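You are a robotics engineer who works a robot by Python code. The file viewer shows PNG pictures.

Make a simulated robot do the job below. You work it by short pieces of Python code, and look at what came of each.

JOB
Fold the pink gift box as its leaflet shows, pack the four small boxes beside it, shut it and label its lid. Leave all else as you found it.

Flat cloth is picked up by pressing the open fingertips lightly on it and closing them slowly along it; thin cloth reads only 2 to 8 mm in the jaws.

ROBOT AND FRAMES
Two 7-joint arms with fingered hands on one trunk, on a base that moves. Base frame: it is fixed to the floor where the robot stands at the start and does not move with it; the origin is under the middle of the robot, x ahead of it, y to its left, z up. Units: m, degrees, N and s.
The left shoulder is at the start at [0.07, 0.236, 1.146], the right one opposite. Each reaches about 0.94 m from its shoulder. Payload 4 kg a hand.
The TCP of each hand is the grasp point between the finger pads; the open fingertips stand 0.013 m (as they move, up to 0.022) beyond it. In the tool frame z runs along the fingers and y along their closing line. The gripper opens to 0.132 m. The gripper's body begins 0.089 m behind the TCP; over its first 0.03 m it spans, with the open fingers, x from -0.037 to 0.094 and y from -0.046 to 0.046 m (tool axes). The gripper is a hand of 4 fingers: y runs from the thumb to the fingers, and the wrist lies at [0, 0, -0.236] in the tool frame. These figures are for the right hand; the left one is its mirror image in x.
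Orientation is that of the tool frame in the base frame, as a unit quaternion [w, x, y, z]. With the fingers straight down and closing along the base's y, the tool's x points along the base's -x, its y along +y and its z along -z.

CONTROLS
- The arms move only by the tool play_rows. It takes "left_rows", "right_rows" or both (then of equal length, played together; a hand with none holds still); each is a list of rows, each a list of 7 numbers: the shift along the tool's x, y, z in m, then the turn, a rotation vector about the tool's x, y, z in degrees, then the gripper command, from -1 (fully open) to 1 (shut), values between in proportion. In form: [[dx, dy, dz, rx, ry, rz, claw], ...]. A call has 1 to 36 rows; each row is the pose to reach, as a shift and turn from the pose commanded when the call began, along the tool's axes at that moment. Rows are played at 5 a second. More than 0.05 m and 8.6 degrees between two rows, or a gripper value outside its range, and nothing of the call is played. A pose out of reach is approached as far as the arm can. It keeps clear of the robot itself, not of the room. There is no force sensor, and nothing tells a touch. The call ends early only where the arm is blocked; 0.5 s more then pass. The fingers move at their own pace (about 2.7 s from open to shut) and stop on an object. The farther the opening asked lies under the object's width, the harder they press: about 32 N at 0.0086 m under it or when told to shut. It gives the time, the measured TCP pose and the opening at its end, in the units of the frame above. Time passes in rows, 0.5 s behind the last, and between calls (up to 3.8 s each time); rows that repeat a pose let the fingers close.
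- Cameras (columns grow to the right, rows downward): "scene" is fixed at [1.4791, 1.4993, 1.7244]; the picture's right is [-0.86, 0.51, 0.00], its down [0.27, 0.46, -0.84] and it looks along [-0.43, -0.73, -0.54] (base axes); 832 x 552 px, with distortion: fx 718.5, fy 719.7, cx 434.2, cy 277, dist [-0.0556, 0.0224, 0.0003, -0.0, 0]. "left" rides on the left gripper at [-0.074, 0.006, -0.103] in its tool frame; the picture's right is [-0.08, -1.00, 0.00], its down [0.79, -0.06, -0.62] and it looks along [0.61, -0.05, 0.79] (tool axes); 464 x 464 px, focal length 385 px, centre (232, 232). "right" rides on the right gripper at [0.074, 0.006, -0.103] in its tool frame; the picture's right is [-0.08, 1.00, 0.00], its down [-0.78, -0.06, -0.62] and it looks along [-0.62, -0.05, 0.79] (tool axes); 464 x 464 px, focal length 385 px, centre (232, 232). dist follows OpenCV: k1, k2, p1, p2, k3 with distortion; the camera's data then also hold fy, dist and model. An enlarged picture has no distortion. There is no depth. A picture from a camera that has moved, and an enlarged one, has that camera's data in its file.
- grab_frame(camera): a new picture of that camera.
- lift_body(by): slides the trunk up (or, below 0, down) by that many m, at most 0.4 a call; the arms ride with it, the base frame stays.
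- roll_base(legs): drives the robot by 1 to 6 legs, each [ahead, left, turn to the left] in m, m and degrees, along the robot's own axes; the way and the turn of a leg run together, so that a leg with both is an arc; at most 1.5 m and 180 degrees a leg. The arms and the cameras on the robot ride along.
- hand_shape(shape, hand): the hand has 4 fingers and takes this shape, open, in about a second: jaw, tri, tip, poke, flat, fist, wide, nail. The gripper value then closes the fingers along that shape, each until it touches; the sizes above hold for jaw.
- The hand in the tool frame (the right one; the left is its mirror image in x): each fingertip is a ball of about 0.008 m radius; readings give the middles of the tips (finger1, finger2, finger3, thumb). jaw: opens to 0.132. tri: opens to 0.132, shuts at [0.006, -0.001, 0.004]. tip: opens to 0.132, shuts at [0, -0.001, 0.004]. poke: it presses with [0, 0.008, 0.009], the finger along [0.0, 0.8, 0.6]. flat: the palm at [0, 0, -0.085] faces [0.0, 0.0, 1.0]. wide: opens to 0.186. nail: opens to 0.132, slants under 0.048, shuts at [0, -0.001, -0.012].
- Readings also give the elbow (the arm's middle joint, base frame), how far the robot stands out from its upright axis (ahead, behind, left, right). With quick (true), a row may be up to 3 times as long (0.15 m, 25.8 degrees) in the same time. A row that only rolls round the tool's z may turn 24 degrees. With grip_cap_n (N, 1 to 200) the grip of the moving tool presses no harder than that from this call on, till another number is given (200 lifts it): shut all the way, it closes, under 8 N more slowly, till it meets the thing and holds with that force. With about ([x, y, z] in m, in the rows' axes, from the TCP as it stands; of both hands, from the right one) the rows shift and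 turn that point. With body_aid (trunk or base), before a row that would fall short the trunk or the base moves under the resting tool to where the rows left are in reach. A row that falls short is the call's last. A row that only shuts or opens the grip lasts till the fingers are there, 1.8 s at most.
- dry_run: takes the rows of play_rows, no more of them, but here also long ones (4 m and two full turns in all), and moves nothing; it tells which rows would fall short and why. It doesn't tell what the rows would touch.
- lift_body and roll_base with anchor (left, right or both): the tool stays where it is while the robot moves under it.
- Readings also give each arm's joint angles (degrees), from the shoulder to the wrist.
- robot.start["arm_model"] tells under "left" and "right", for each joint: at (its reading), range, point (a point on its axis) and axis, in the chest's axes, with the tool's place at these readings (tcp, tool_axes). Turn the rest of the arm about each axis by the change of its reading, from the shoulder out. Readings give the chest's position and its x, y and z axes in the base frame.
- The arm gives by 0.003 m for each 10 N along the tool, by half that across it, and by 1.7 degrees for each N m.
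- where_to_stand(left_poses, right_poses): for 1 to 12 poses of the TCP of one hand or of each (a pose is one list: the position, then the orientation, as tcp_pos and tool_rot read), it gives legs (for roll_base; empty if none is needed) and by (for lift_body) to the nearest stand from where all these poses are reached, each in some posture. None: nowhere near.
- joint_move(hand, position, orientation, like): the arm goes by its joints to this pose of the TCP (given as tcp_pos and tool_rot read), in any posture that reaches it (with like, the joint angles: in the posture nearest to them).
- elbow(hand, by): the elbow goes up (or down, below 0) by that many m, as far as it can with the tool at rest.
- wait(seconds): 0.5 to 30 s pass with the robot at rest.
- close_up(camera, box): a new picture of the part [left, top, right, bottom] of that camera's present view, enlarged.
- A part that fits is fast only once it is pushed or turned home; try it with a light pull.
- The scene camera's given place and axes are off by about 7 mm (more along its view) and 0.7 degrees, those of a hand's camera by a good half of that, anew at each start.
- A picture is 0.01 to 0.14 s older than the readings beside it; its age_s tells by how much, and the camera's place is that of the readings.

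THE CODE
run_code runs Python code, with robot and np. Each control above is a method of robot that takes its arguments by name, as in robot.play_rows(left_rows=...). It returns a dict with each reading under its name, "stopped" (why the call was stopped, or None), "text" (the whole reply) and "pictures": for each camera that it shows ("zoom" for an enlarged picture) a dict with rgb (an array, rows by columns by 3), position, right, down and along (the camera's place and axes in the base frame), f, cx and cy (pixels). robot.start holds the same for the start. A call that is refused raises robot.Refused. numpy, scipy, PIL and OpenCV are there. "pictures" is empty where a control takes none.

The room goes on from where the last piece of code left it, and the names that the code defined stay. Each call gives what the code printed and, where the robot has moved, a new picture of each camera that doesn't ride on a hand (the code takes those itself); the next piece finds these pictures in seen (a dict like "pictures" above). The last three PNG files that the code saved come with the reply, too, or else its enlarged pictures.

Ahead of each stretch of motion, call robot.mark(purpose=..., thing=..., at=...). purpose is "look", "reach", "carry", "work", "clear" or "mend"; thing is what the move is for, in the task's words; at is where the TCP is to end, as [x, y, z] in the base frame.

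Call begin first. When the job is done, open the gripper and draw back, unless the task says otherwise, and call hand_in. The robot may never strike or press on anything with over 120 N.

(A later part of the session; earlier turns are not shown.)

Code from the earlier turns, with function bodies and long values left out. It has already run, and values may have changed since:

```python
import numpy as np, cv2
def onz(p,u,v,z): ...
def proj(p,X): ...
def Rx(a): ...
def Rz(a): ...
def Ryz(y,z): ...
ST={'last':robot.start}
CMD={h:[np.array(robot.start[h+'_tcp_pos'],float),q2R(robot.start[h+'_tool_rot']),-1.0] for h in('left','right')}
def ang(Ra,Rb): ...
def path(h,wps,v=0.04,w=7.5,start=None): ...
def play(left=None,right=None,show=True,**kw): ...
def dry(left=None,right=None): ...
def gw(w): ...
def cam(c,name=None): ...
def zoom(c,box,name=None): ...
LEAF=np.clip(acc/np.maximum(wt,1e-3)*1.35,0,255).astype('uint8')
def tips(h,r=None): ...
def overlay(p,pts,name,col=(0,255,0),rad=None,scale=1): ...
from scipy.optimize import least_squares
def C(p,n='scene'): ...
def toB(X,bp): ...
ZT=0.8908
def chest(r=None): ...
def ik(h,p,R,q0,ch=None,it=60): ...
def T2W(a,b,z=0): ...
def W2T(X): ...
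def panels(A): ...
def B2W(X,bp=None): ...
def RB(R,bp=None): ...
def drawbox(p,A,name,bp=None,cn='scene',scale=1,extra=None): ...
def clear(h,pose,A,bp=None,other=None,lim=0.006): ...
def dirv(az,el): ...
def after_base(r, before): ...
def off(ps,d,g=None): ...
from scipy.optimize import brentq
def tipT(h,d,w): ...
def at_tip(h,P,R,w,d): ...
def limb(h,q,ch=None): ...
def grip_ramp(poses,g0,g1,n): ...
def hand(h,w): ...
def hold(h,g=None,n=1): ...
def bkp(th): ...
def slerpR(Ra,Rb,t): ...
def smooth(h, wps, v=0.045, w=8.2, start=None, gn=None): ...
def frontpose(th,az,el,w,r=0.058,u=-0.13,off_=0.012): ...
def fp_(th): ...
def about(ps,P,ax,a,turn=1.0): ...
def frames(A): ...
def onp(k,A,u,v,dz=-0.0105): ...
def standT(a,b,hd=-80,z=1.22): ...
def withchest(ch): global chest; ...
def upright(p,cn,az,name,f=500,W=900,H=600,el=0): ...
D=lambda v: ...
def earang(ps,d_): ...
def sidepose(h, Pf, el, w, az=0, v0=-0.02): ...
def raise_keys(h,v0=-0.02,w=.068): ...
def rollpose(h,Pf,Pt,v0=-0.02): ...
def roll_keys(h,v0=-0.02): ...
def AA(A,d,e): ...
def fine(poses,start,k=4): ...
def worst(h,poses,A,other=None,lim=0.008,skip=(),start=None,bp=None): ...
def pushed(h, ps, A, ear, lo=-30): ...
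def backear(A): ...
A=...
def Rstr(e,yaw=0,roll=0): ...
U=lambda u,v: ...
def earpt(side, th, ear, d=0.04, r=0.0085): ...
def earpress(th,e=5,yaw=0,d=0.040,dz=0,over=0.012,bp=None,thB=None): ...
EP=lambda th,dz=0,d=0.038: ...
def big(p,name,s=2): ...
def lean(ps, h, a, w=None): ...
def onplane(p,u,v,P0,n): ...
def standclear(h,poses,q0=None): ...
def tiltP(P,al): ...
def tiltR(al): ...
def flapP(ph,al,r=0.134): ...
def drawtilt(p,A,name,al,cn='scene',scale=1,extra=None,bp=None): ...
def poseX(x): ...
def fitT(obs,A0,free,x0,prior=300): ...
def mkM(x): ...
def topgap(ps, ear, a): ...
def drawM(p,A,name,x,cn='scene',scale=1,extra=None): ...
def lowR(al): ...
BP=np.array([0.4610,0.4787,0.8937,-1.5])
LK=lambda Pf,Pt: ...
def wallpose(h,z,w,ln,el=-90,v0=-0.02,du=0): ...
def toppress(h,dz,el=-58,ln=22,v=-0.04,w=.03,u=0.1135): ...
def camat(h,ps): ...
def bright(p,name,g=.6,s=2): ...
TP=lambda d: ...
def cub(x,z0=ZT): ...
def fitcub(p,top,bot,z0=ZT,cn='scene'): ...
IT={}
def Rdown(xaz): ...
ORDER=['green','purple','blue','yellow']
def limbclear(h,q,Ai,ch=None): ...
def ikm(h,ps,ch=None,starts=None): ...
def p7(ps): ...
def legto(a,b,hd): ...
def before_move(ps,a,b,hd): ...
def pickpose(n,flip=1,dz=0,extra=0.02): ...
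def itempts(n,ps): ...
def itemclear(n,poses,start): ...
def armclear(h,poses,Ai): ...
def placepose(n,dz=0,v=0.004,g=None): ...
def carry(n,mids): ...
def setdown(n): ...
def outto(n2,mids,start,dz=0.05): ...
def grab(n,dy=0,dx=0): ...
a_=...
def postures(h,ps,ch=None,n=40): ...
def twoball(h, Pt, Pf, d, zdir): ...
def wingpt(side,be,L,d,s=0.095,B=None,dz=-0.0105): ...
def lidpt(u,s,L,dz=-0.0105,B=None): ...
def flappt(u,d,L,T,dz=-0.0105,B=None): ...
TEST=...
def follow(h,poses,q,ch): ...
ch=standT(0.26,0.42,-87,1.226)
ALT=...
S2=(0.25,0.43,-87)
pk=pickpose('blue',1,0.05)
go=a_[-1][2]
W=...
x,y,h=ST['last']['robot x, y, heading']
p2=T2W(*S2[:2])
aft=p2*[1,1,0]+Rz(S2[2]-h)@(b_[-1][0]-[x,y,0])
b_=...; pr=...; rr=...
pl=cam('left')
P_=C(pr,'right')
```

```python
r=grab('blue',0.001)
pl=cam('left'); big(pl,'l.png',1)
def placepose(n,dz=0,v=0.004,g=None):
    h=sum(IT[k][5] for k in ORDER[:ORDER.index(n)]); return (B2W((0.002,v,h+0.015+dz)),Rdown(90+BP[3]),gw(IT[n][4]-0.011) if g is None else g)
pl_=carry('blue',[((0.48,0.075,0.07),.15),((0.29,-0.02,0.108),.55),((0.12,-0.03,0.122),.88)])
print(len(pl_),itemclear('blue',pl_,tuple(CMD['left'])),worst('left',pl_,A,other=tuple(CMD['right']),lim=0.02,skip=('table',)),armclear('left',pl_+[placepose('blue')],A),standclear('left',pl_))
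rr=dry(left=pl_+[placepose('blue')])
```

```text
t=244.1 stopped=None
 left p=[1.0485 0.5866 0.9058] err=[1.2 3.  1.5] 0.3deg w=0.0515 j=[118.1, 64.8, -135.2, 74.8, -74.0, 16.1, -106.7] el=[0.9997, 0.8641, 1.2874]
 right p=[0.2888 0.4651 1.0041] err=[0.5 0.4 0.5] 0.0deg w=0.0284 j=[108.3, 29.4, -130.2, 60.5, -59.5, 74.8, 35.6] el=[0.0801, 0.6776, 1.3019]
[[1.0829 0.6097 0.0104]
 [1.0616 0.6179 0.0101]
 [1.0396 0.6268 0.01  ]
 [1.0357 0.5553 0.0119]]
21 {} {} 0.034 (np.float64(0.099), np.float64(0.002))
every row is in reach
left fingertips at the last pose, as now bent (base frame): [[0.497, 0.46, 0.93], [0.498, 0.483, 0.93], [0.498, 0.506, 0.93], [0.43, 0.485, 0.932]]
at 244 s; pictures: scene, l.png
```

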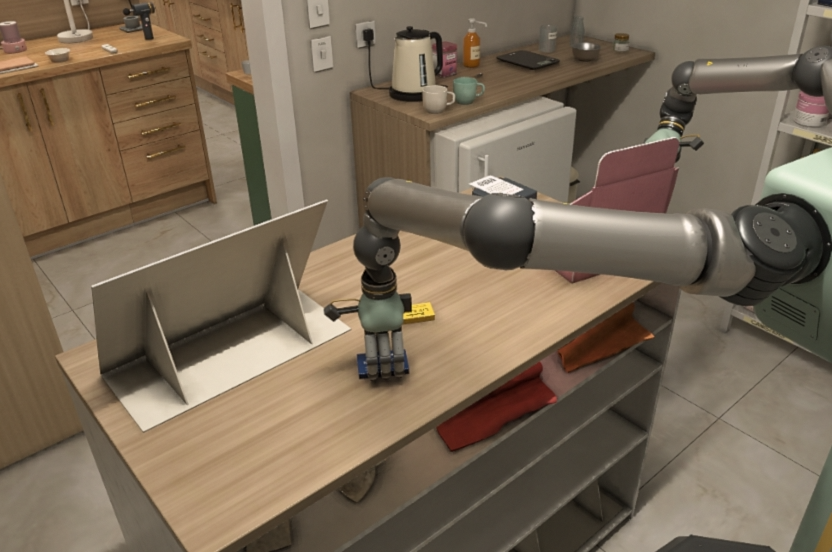

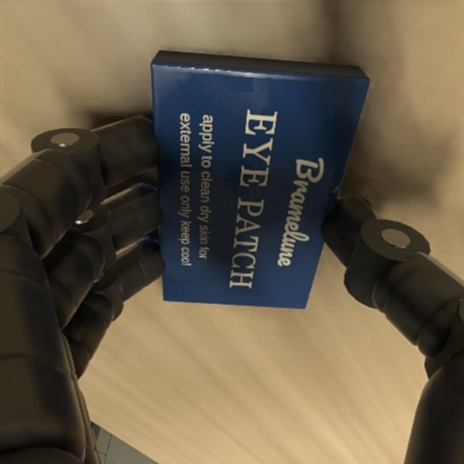

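```python
robot.mark(purpose='carry',thing='blue small box',at=[float(x) for x in placepose('blue')[0]])
r=play(left=pl_); pl=cam('left'); big(pl,'l0.png',1); pr=cam('right'); big(pr,'r.png',1)
q=np.array(r['left_joint angles']); print('limb',limbclear('left',q,A))
def setdown(n,dz=0):
    pp=placepose(n,dz); go=gw(IT[n][4]+0.012)
    return path('left',[off(pp,(0,0,.010))],v=0.025)+[off(pp,(0,0,.003)),off(pp,(0,0,0.0)),off(pp,(0,0,0),go)]
a_=setdown('blue',0.0015); print(np.round(toB(pickpose('yellow')[0],BP),3))
b_=outto('yellow',[((0.13,-0.035,0.118),.2),((0.29,-0.02,0.10),.62)],a_[-1])
print(len(a_),len(b_),worst('left',b_,A,other=tuple(CMD['right']),lim=0.02,skip=('table','floor'),start=a_[-1]),armclear('left',a_+b_,A),standclear('left',a_+b_+[pickpose('yellow')]))
rr=dry(left=a_+b_+[pickpose('yellow')])
```

```text
t=248.9 stopped=None
 left p=[0.4585 0.482  0.9656] err=[-2.5  2.3  1.9] 0.2deg w=0.0518 j=[112.3, -0.7, -118.4, 72.7, -68.9, 29.4, -110.4] el=[0.6665, 0.6841, 1.3472]
 right p=[0.2878 0.4658 1.0035] err=[-0.5  1.1 -0.1] 0.1deg w=0.0284 j=[108.1, 29.6, -129.9, 60.8, -59.5, 74.4, 35.6] el=[0.0791, 0.6763, 1.3044]
limb 0.04766189654126743
[0.46  0.008 0.011]
4 14 {} 0.033 (np.float64(0.088), np.float64(0.0))
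every row is in reach
left fingertips at the last pose, as now bent (base frame): [[0.955, 0.501, 0.9], [0.933, 0.508, 0.9], [0.911, 0.516, 0.9], [0.911, 0.443, 0.902]]
at 249 s; pictures: scene, l0.png, r.png
```

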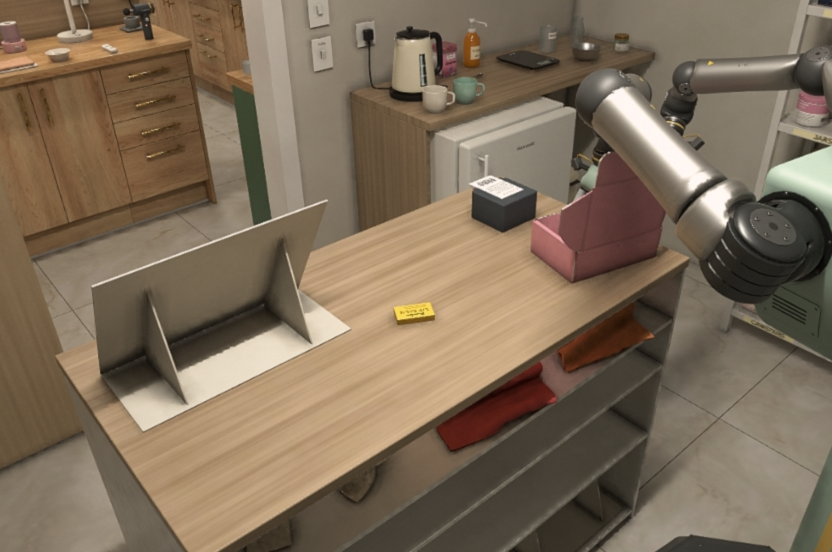

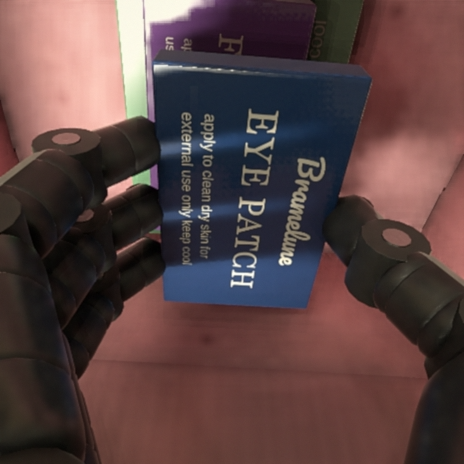

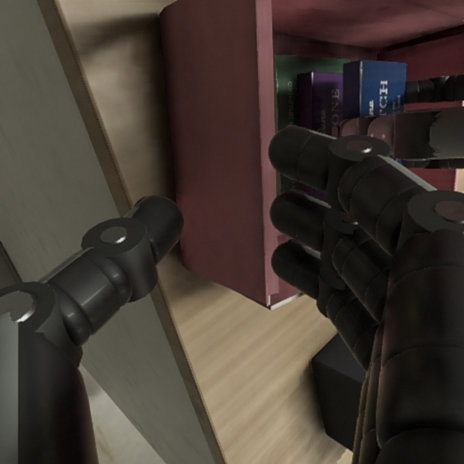

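```python
a_=[off(p,D((0.003,0,0))) for p in setdown('blue',-0.001)]
b_=outto('yellow',[((0.13,-0.035,0.118),.2),((0.29,-0.02,0.10),.62)],a_[-1])
robot.mark(purpose='carry',thing='blue small box',at=[float(x) for x in a_[-1][0]])
r=play(left=a_); pl=cam('left'); big(pl,'l0.png',1)
robot.mark(purpose='reach',thing='yellow small box',at=[float(x) for x in pickpose('yellow')[0]])
r=play(left=b_)
pl=cam('left'); overlay(C(pl,'left'),cub(IT['yellow'])+list(tips('left')),'l.png',scale=2); pr=cam('right'); big(pr,'r.png')
```

```text
t=251.5 stopped=None
 left p=[0.4666 0.4839 0.9346] err=[0.5 1.3 1.9] 0.4deg w=0.0680 j=[109.5, 0.3, -119.4, 74.0, -66.8, 26.5, -110.2] el=[0.6762, 0.6764, 1.3287]
 right p=[0.2877 0.4654 1.0033] err=[-0.6  0.7 -0.3] 0.1deg w=0.0284 j=[108.1, 29.6, -130.0, 60.7, -59.5, 74.5, 35.6] el=[0.0791, 0.6763, 1.3044]
t=255.4 stopped=None
 left p=[0.9244 0.4748 0.954 ] err=[ 3.  -0.1 -0.3] 0.3deg w=0.0664 j=[112.9, 43.8, -128.6, 65.9, -75.9, 24.0, -91.5] el=[0.9231, 0.7659, 1.3109]
 right p=[0.2899 0.4648 1.0042] err=[1.6 0.1 0.6] 0.1deg w=0.0284 j=[108.1, 29.5, -130.0, 60.6, -59.5, 74.5, 35.6] el=[0.0799, 0.6797, 1.3084]
at 255 s; pictures: scene, l0.png, l.png, r.png
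```

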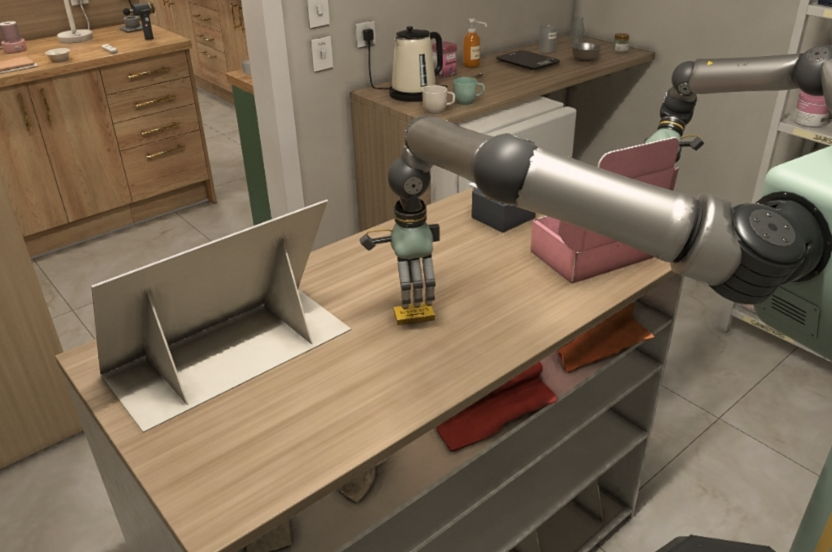

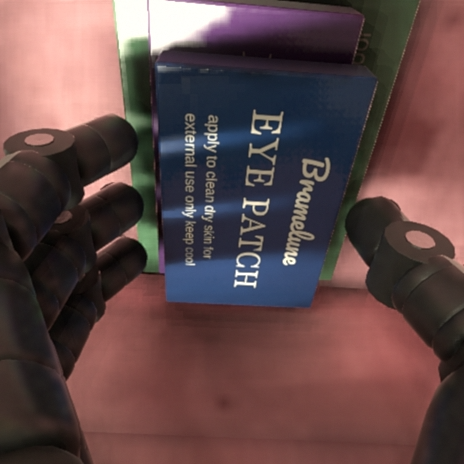

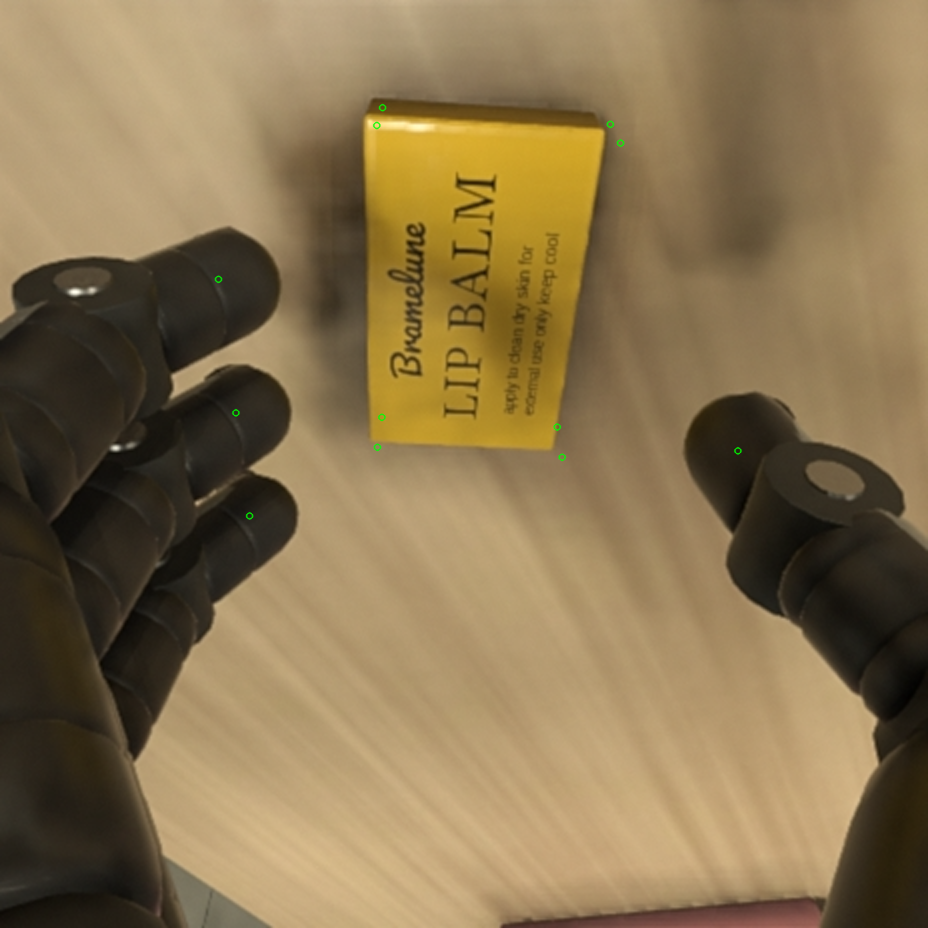

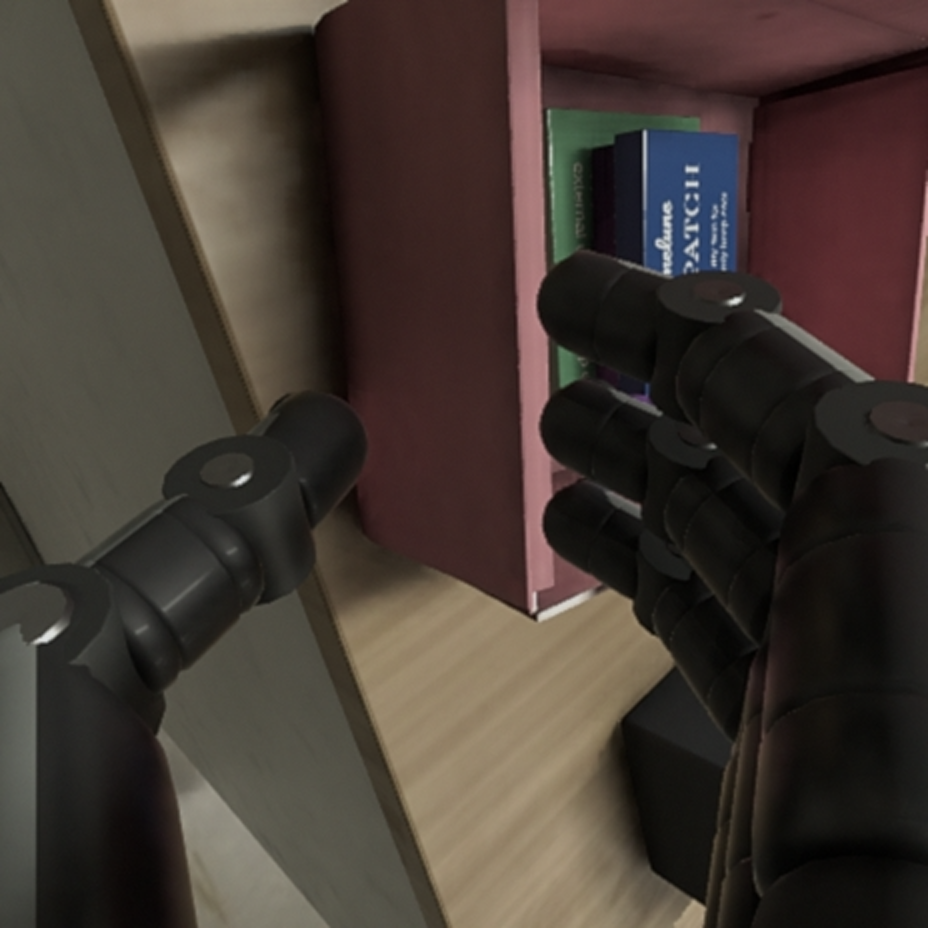

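```python
r=grab('yellow',0.002); w0=r['left_grip_width']
pl=cam('left'); big(pl,'l.png',1)
pl_=carry('yellow',[((0.38,-0.005,0.07),.2),((0.24,-0.025,0.112),.6),((0.11,-0.028,0.122),.9)])
print(len(pl_),itemclear('yellow',pl_,tuple(CMD['left'])),worst('left',pl_,A,other=tuple(CMD['right']),lim=0.02,skip=('table',)),armclear('left',pl_+[placepose('yellow')],A))
rr=dry(left=pl_+[placepose('yellow')])
if 'every row' in rr['text'] and 0.038<w0<0.046 and tips('left')[:,2].max()-ZT<0.0125:
    robot.mark(purpose='carry',thing='yellow small box',at=[float(x) for x in placepose('yellow')[0]])
    r=play(left=pl_); pl=cam('left'); big(pl,'l0.png',1); pr=cam('right'); big(pr,'r.png',1)
```

```text
t=258.2 stopped=None
 left p=[0.9237 0.4778 0.9054] err=[1.7 1.  1.1] 0.3deg w=0.0406 j=[107.8, 45.0, -127.7, 67.3, -71.3, 21.1, -89.5] el=[0.9262, 0.7648, 1.289]
 right p=[0.2899 0.4649 1.0043] err=[1.6 0.2 0.7] 0.1deg w=0.0284 j=[108.1, 29.5, -130.0, 60.7, -59.5, 74.5, 35.6] el=[0.0799, 0.6797, 1.3084]
[[0.9545 0.4969 0.0099]
 [0.9331 0.5045 0.0095]
 [0.9104 0.5117 0.0097]
 [0.9152 0.4509 0.0139]]
17 {} {} 0.041
every row is in reach
left fingertips at the last pose, as now bent (base frame): [[0.491, 0.461, 0.943], [0.492, 0.484, 0.943], [0.492, 0.507, 0.943], [0.436, 0.485, 0.946]]
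at 258 s; pictures: scene, l.png
```

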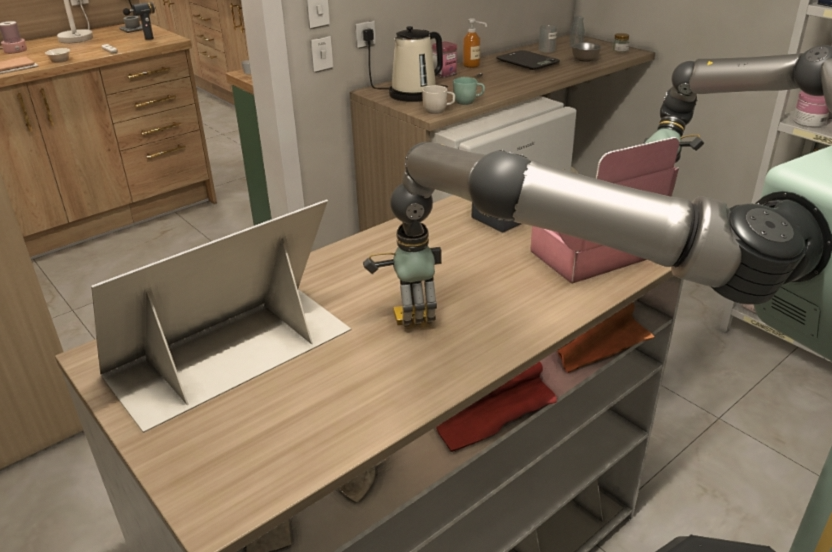

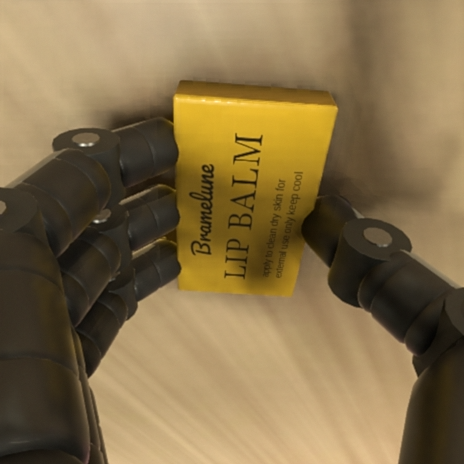

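```python
robot.mark(purpose='carry',thing='yellow small box',at=[float(x) for x in placepose('yellow')[0]])
im0=np.asarray(pl['rgb']).astype(int)
def ymask(p): im=np.asarray(p['rgb']).astype(int); m=(im[...,0]>110)&(im[...,2]<0.45*im[...,0])&(im[...,1]>0.6*im[...,0]); v,u=np.nonzero(m); return m.sum(),round(u.mean(),1),round(v.mean(),1)
m0=ymask(pl); r=play(left=pl_[:2]); pl=cam('left'); m1=ymask(pl); print(m0,m1); big(pl,'l.png',1)
if abs(m1[0]/m0[0]-1)<0.12 and abs(m1[2]-m0[2])<8:
    r=play(left=pl_[2:]); pl=cam('left'); big(pl,'l0.png',1); pr=cam('right'); big(pr,'r.png',1)
```

```text
t=259.1 stopped=None
 left p=[0.9172 0.4768 0.9376] err=[1. 1. 1.] 0.3deg w=0.0401 j=[112.6, 43.9, -130.0, 68.7, -73.0, 23.3, -91.1] el=[0.921, 0.7673, 1.3091]
 right p=[0.2886 0.4656 1.0025] err=[ 0.3  0.9 -1.1] 0.1deg w=0.0284 j=[108.2, 29.5, -130.1, 60.7, -59.5, 74.6, 35.6] el=[0.0799, 0.6797, 1.3084]
(np.int64(22119), np.float64(246.7), np.float64(173.2)) (np.int64(21302), np.float64(248.4), np.float64(166.0))
t=263.3 stopped=None
 left p=[0.4602 0.4814 0.9781] err=[-0.8  1.7  1.4] 0.3deg w=0.0400 j=[113.2, -0.7, -117.8, 72.1, -70.3, 30.3, -111.7] el=[0.6684, 0.6852, 1.3518]
 right p=[0.2887 0.4647 1.0022] err=[ 0.4  0.  -1.4] 0.1deg w=0.0284 j=[108.0, 29.6, -129.9, 60.7, -59.5, 74.4, 35.6] el=[0.0815, 0.6785, 1.3053]
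at 263 s; pictures: scene, l.png, l0.png, r.png
```

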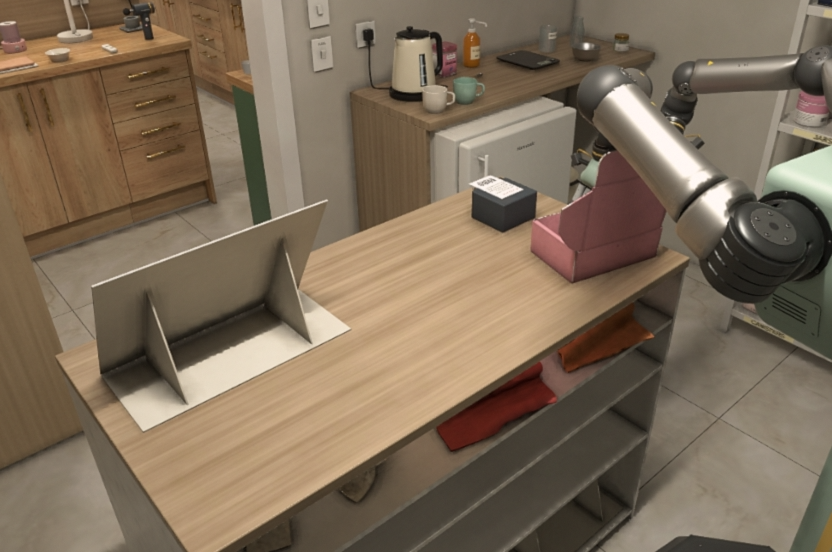

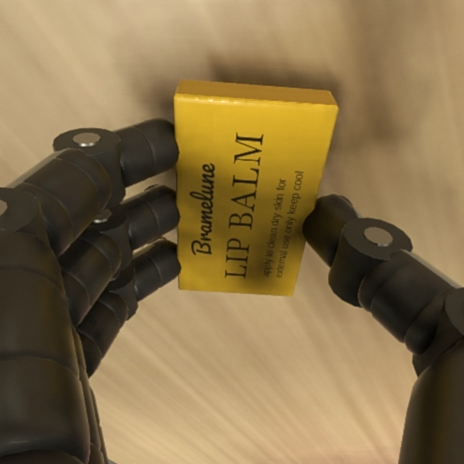

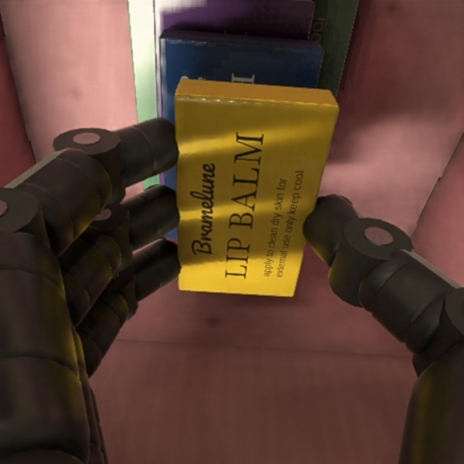

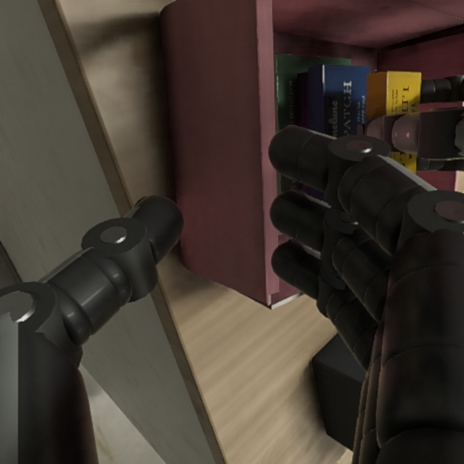

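```python
a_=[off(p,D((0.002,0,0))) for p in setdown('yellow',-0.0012)]
robot.mark(purpose='carry',thing='yellow small box',at=[float(x) for x in a_[-1][0]])
r=play(left=a_)
b_=smooth('left',[(B2W((0.004,0.0,0.082)),None,None),(B2W((0.02,-0.012,0.115)),None,None)],v=0.025)
robot.mark(purpose='clear',thing='yellow small box',at=[float(x) for x in b_[-1][0]])
r=play(left=b_)
pl=cam('left'); drawbox(pl,A,'l.png',cn='left',scale=2); pr=cam('right'); big(pr,'r.png',1)
zs=zoom('scene',[510,120,710,300]); drawbox(zs,A,'s.png')
```

```text
t=265.1 stopped=None
 left p=[0.466  0.4838 0.9473] err=[0.9 1.2 1.8] 0.3deg w=0.0571 j=[110.3, 0.2, -118.5, 73.6, -68.2, 27.1, -110.6] el=[0.6767, 0.679, 1.335]
 right p=[0.2885 0.4649 1.0023] err=[ 0.2  0.2 -1.3] 0.1deg w=0.0284 j=[108.0, 29.6, -129.9, 60.7, -59.5, 74.4, 35.6] el=[0.0779, 0.68, 1.3059]
t=266.3 stopped=None
 left p=[0.481  0.4679 1.0104] err=[0.3 1.7 1.7] 0.3deg w=0.0572 j=[116.3, 0.4, -118.9, 69.8, -72.3, 34.1, -116.1] el=[0.6758, 0.6945, 1.3659]
 right p=[0.2886 0.4648 1.0022] err=[ 0.3  0.1 -1.4] 0.1deg w=0.0284 j=[108.0, 29.6, -130.0, 60.7, -59.4, 74.4, 35.6] el=[0.0807, 0.678, 1.3096]
at 266 s; pictures: scene, l.png, r.png, s.png
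```

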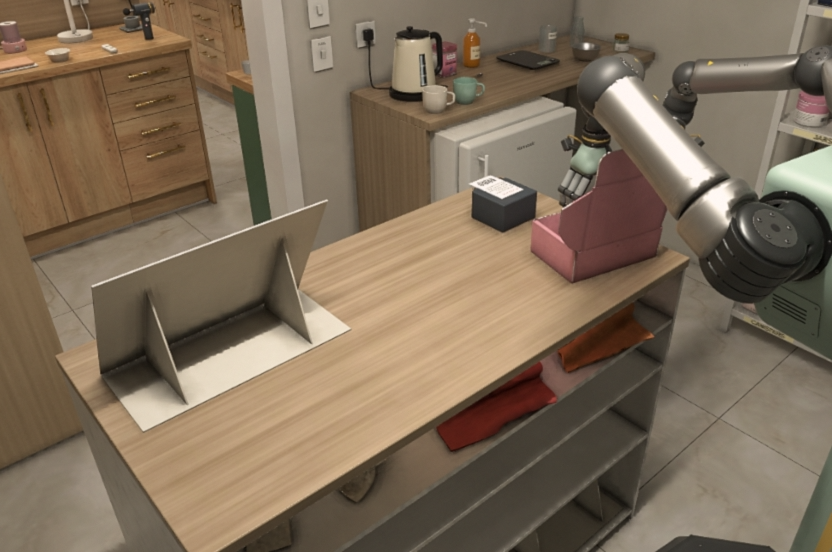

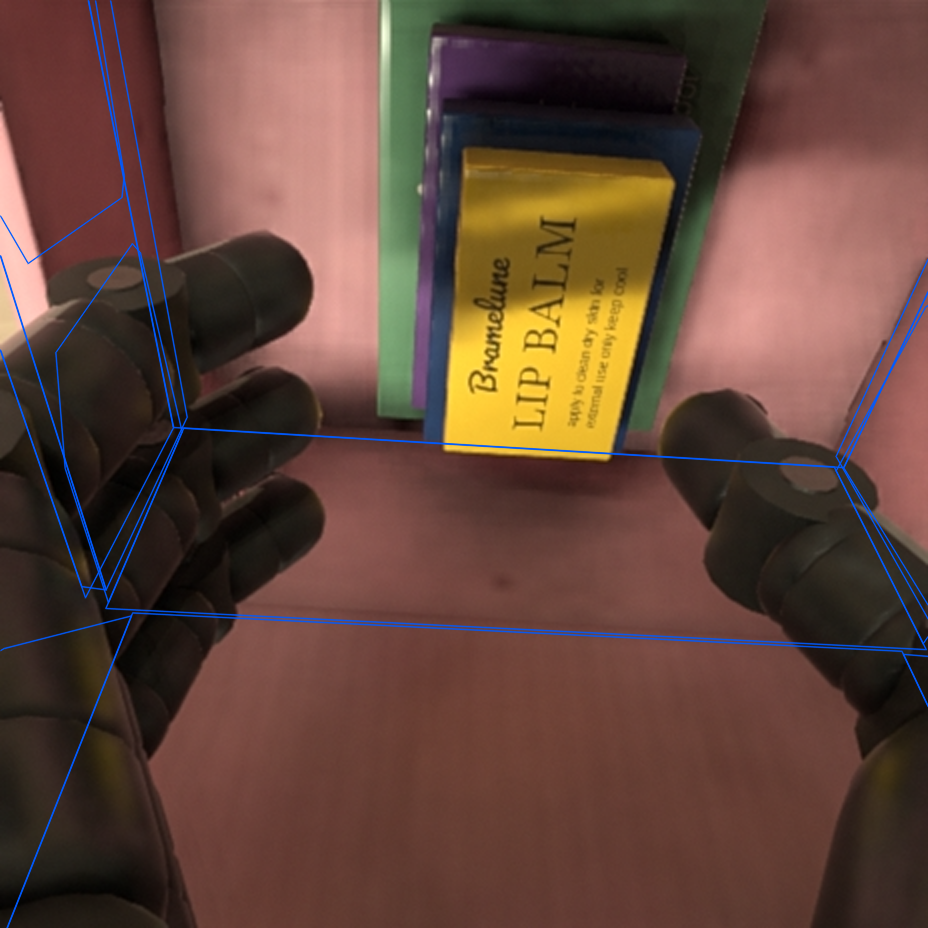

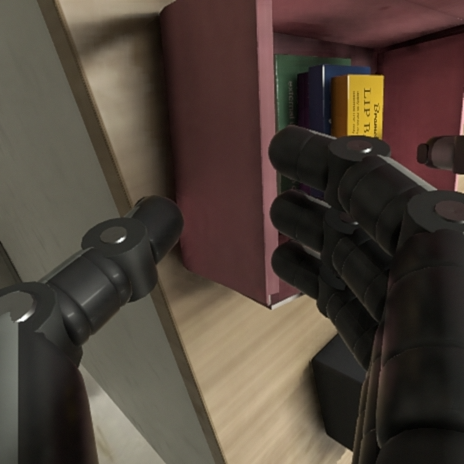

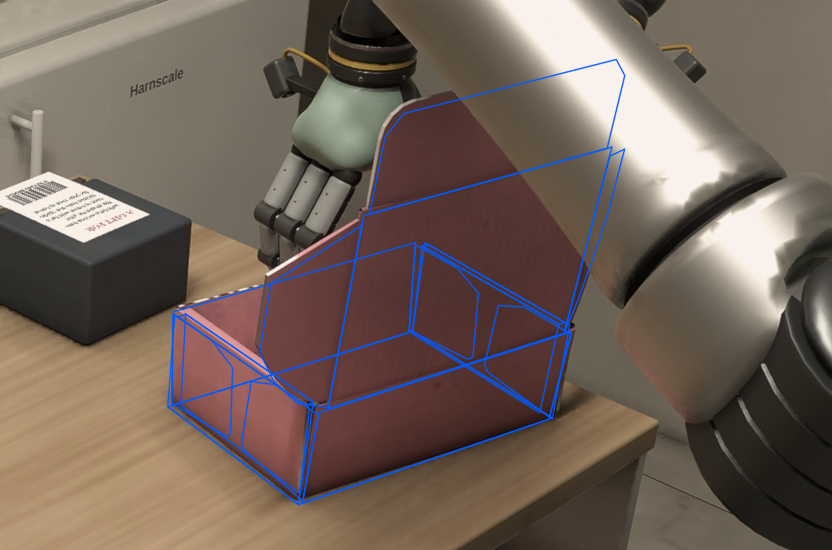

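```python
z1=zoom('scene',[520,195,620,290],'s1.png'); z2=zoom('scene',[555,140,695,270],'s2.png'); print(np.asarray(z1['rgb']).shape)
```

```text
(550, 832, 3)
at 266 s; pictures: s1.png, s2.png
```

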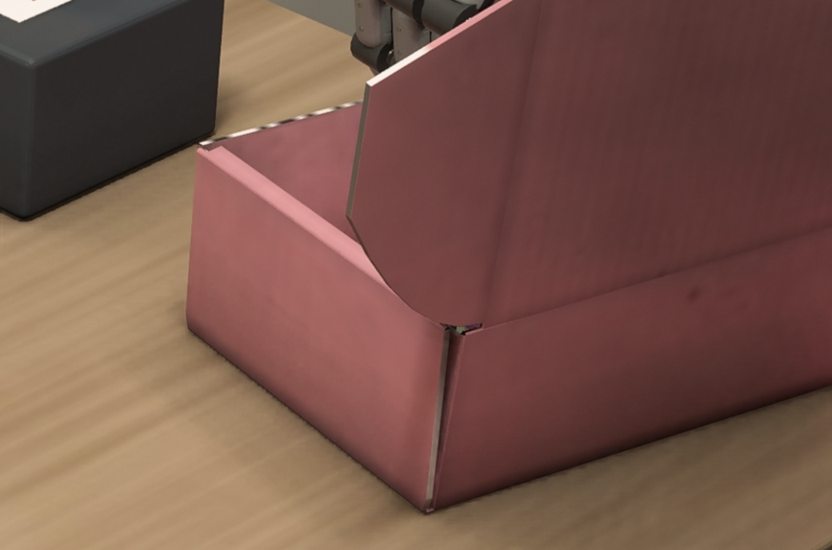

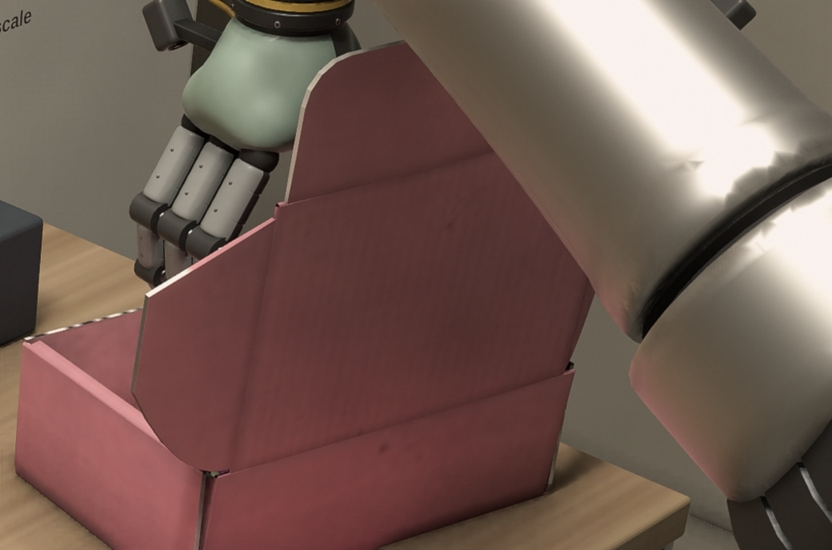

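```python
obs=[('scene',z1,'Op',0,188,328),('scene',z1,'Op',3,430,509),('scene',z1,'Op',1,199,150),('scene',z1,'Op',2,446,326),('scene',z1,'Wp',4,368,85),('scene',z1,'Wp',3,349,215),('scene',z1,'B',2,463,333),('scene',z1,'F',2,203,144),
('scene',z2,'L',2,277,205),('scene',z2,'B',3,574,371),('scene',z2,'B',0,544,492),('scene',z2,'Wp',4,147,295)]
def fitZ(obs,A0,free,zfix=None):
    def f(x):
        A_=dict(A0);A_.update(zip(free,x));bp=np.array(x[len(free):]); Pn=panels(A_)
        return np.r_[np.concatenate([(proj(C(p,cn),B2W(Pn[k][i],bp))-[u,v])/p['f']*np.linalg.norm(p['position']-bp[:3])*1000 for cn,p,k,i,u,v in obs]),(bp[2]-0.8923)*3000]
    s=least_squares(f,[A0.get(k,0) for k in free]+list(BP),x_scale=[1]*len(free)+[.001,.001,.001,1]); A_=dict(A0);A_.update(zip(free,np.round(s.x,1))); bp=s.x[len(free):]
    print({k:float(A_[k]) for k in free},np.round(bp,4),'res',np.round(s.fun,1)); return A_,bp
A7,bp7=fitZ(obs,A,['B','F','L','Wp'])
```

```text
{'B': 86.5, 'F': 86.7, 'L': -0.6, 'Wp': 0.6} [ 0.4531  0.4744  0.8923 -2.8605] res [ 0.1 -2.  -0.7  0.5  1.  -0.8  1.3  0.4 -0.1 -0.1 -0.5  0.5  0.7  0.4 -0.3  0.4  0.  -0.1 -0.8 -0.2 -0.6  0.4 -0.3  0.6  0.1]
at 266 s; pictures: none, as the robot has not moved
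```

```python
BP=bp7.copy(); A.update(B=86.5,F=86.5,L=-0.6,Wp=0.6,Wm=32)
def wingball(side,be,L,d,s,B=None,edge=0):
    # ball centre on the wing's outer face (edge>0: that many degrees round its free edge)
    e=np.radians(edge); return wingpt(side,be,L,d+0.0085*np.sin(e),s,B,dz=-0.001-0.0085*np.cos(e))
def cornerpose(h,be,L,d,s,edge,yaz,pitch,gap=None,w=0.07,B=None):
    # thumb on the wing; closing line toward yaz (mirrored for the right hand), all in the frame of the lid
    side='p' if h=='left' else 'm'; m=1 if h=='left' else -1
    Pt=wingball(side,be,L,d,s,B,edge); gam=L+(A['B'] if B is None else B)-90
    y=dirv(yaz,0); z=dirv(yaz+90,-pitch); y[0]*=m; z[0]*=m
    Rg=Rx(gam*0.75); R=RB(Rg@Ryz(y,z))
    if gap is not None:
        n=Rx(gam)@np.array([0,1.,0]); P0=lidpt(0,0.1,L,dz=-0.0095,B=B)
        f=lambda w:min((toB(B2W(Pt)+R@(tipT(h,k,w)-tipT(h,'t',w)),BP)-P0)@n for k in('f1','f3'))-gap
        w=brentq(f,0.02,0.132,xtol=2e-4)
    return at_tip(h,B2W(Pt),R,w,'t')
# (beta_p,beta_m,L,d_p,edge,yaz,gap)
WK=[(0,48,0,.0685,55,128,None),(20,62,1,.0685,38,128,None),(45,78,2,.0685,15,128,None),(70,89,3,.067,0,128,None),(95,95,4,.064,0,128,0.004),(95,95,20,.059,0,128,0),(95,95,36,.054,0,128,-.001),(94,94,52,.050,0,128,-.001)]
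def wkey(k):
    bp_,bm,L,d,edge,yaz,gap=k; B=86.5+min(3,L/12)
    return (cornerpose('left',bp_,L,d,0.092+L*0.00025,edge,yaz,38,gap,0.075,B),cornerpose('right',bm,L,min(d,0.056),0.092+L*0.00025,0,yaz,38,gap,0.066,B),dict(A,Wp=bp_,Wm=bm,L=L,B=B))
ql=[108,65,-108,134,-31,-10,-8]; qr=[110,65,-110,135,-31,-10,-3]
for k in WK:
    l,r_,Ai=wkey(k); ql,el,_=ik('left',l[0],l[1],ql); qr,er,_=ik('right',r_[0],r_[1],qr)
    print(k[:3],'L',np.round(ql).astype(int),round(el,3),'w%.3f'%((1-l[2])*.066),clear('left',l,Ai,lim=0.01),'\n      R',np.round(qr).astype(int),round(er,3),'w%.3f'%((1-r_[2])*.066),clear('right',r_,Ai,other=l,lim=0.01))
```

```text
(0, 48, 0) L [ 111   81 -108  138  -36    2    1] 0.0 w0.075 ['thtip/Wp 1'] 
      R [ 113   76 -109  141  -37  -12   14] 0.0 w0.066 ['thtip/Wm 2']
(20, 62, 1) L [ 111   77 -108  134  -35    3    2] 0.0 w0.075 ['thtip/Wp 1'] 
      R [ 113   72 -109  139  -37  -12   16] 0.0 w0.066 ['f3tip/L 3', 'thtip/Wm 1']
(45, 78, 2) L [ 110   71 -108  129  -34    3    4] 0.0 w0.075 ['thtip/Wp 1'] 
      R [ 113   68 -109  137  -36  -12   18] 0.0 w0.066 ['f2tip/L 5', 'f3/L 9', 'f3tip/L -4', 'thtip/Wm 2']
(70, 89, 3) L [ 109   64 -107  126  -33    1    7] 0.0 w0.075 ['f2tip/L 5', 'f3/L 9', 'f3tip/L -4', 'thtip/Wp 1'] 
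      R [ 113   66 -109  135  -36  -12   20] 0.0 w0.066 ['f2tip/L 1', 'f3/L 6', 'f3tip/L -7', 'thtip/Wm 1']
(95, 95, 4) L [ 109   59 -107  127  -33   -2   12] 0.0 w0.093 ['f3tip/L 5', 'thtip/Wp 2'] 
      R [ 113   64 -109  135  -37  -13   22] 0.0 w0.083 ['f3tip/L 5', 'thtip/Wm 1']
(95, 95, 20) L [ 110   52 -107  113  -39   13   18] 0.0 w0.080 ['f2tip/L 8', 'f3tip/L 1', 'thtip/Wp 1'] 
      R [ 113   58 -108  122  -41    3   27] 0.0 w0.077 ['f2tip/L 9', 'f3tip/L 2', 'thtip/Wm 1']
(95, 95, 36) L [ 108   43 -108   98  -44   27   20] 0.0 w0.072 ['f2tip/L 6', 'f3tip/L 1', 'thtip/Wp 2'] 
      R [ 111   51 -109  108  -43   18   29] 0.0 w0.072 ['f2tip/L 6', 'f3tip/L 1', 'thtip/Wm 2']
(94, 94, 52) L [ 107   35 -110   82  -48   41   19] 0.0 w0.066 ['f1tip/L 9', 'f2tip/L 5', 'f3tip/L 1', 'thtip/Wp 2'] 
      R [ 108   45 -110   95  -46   32   29] 0.0 w0.066 ['f1tip/L 9', 'f2tip/L 5', 'f3tip/L 1', 'thtip/Wm 2']
at 266 s; pictures: none, as the robot has not moved
```

```python
WK=[(0,48,0,.0685,55,120,None),(20,62,1,.0685,38,120,None),(45,78,2,.0685,15,120,None),(70,89,3,.067,0,120,None),(95,95,4,.064,0,122,0.004),(95,95,20,.059,0,124,0),(95,95,36,.054,0,126,-.001),(94,94,52,.050,0,128,-.001)]
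def wkey(k):
    bp_,bm,L,d,edge,yaz,gap=k; B=86.5+min(3,L/12)
    return (cornerpose('left',bp_,L,d,0.092+L*0.00025,edge,yaz,38,gap,0.088,B),cornerpose('right',bm,L,min(d,0.056),0.092+L*0.00025,0,yaz,38,gap,0.080,B),dict(A,Wp=bp_,Wm=bm,L=L,B=B))
ql=[108,65,-108,134,-31,-10,-8]; qr=[110,65,-110,135,-31,-10,-3]
for k in WK[:5]:
    l,r_,Ai=wkey(k); ql,el,_=ik('left',l[0],l[1],ql); qr,er,_=ik('right',r_[0],r_[1],qr)
    print(k[:3],'L',np.round(ql).astype(int),'w%.3f'%((1-l[2])*.066),clear('left',l,Ai,lim=0.01),' R',np.round(qr).astype(int),'w%.3f'%((1-r_[2])*.066),clear('right',r_,Ai,other=l,lim=0.01))
preL=off(wkey(WK[0])[0],D((0.016,0.004,0))); preR=off(cornerpose('right',32,0,0.056,0.092,0,120,38,None,0.080),D((-0.009,0.010,0)))
cL=tuple(CMD['left']); cR=tuple(CMD['right']); print(np.round(toB(preL[0],BP),3),np.round(toB(preR[0],BP),3),np.round(toB(cR[0],BP),3),ang(cL[1],preL[1]),ang(cR[1],preR[1]))
pl_=smooth('left',[(B2W((0.13,-0.02,0.125)),slerpR(cL[1],preL[1],.15),gw(.06)),(B2W((0.235,0.02,0.15)),slerpR(cL[1],preL[1],.5),gw(.07)),(B2W((0.235,0.115,0.172)),slerpR(cL[1],preL[1],.85),gw(.083)),preL],v=0.035,w=8)
pr_=smooth('right',[(B2W((-0.215,0.0,0.135)),slerpR(cR[1],preR[1],.3),gw(.045)),(B2W((-0.215,0.09,0.168)),slerpR(cR[1],preR[1],.8),gw(.07)),preR],v=0.02,w=6)
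print(len(pl_),len(pr_),worst('left',pl_,A,lim=0.018),worst('right',pr_,A,lim=0.018),armclear('left',pl_,A),armclear('right',pr_,A))
rr=dry(left=pl_,right=pr_)
```

```text
(0, 48, 0) L [ 111   82 -108  135  -36   11   -6] w0.088 ['thtip/Wp 1']  R [ 113   78 -110  139  -36   -3    6] w0.080 ['thtip/Wm 2']
(20, 62, 1) L [ 111   77 -108  130  -35   12   -5] w0.088 ['thtip/Wp 1']  R [ 113   75 -110  137  -35   -3    7] w0.080 ['thtip/Wm 1']
(45, 78, 2) L [ 110   71 -108  126  -34   12   -3] w0.088 ['thtip/Wp 1']  R [ 113   71 -109  134  -35   -3    9] w0.080 ['thtip/Wm 2']
(70, 89, 3) L [ 109   65 -108  123  -33   10    0] w0.088 ['thtip/Wp 1']  R [ 112   68 -109  133  -35   -3   11] w0.080 ['thtip/Wm 1']
(95, 95, 4) L [ 108   60 -107  123  -32    6    5] w0.084 ['f3tip/L 6', 'thtip/Wp 2']  R [ 112   66 -109  133  -35   -5   14] w0.074 ['f3tip/L 5', 'thtip/Wm 2']
[0.175 0.146 0.169] [-0.147  0.121  0.171] [-0.164 -0.018  0.111] 124.78615110051192 84.64899347042459
17 16 {'thtip/Wp': (17.0, 16.0)} {'f2tip/Wm': (16.0, 6.2), 'f3/Wm': (9.0, 7.0), 'f3tip/Wm': (5.0, 7.2), 'thtip/Wm': (14.0, 15.0)} 0.083 0.188
every row is in reach
left fingertips at the last pose, as now bent (base frame): [[0.629, 0.648, 1.04], [0.616, 0.643, 1.058], [0.603, 0.637, 1.076], [0.65, 0.577, 1.061]]
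right fingertips at the last pose, as now bent (base frame): [[0.318, 0.627, 1.04], [0.329, 0.62, 1.059], [0.341, 0.613, 1.077], [0.302, 0.58, 1.061]]
at 266 s; pictures: scene
```

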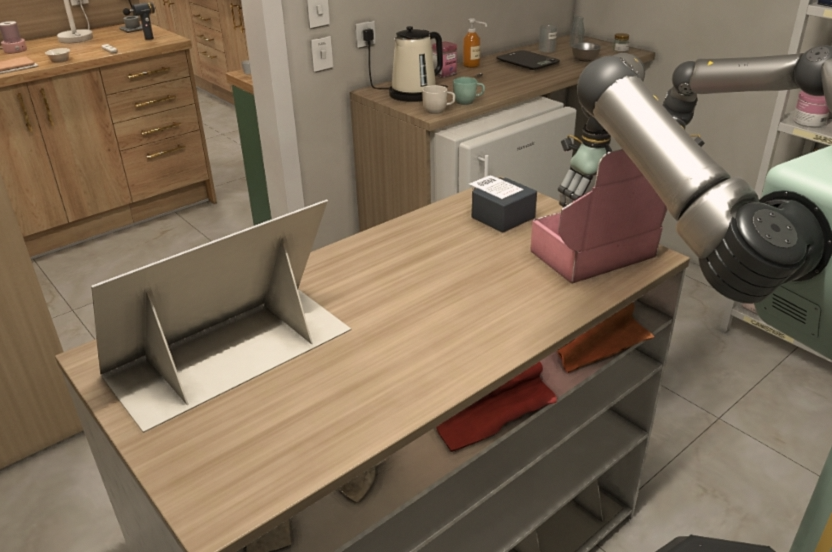

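```python
import inspect
from PIL import Image
r=robot.grab_frame(camera='scene'); S0=r['pictures']['scene']
Image.fromarray(S0['rgb']).save('s0.png')
z=robot.close_up(camera='scene',box=[400,150,680,340])['pictures']['zoom']
Image.fromarray(z['rgb']).save('z0.png')
Image.fromarray(LEAF).save('leaf.png')
print(z['rgb'].shape, LEAF.shape)
```

```text
(550, 832, 3) (1000, 1600, 3)
at 266 s; pictures: s0.png, z0.png, leaf.png
```

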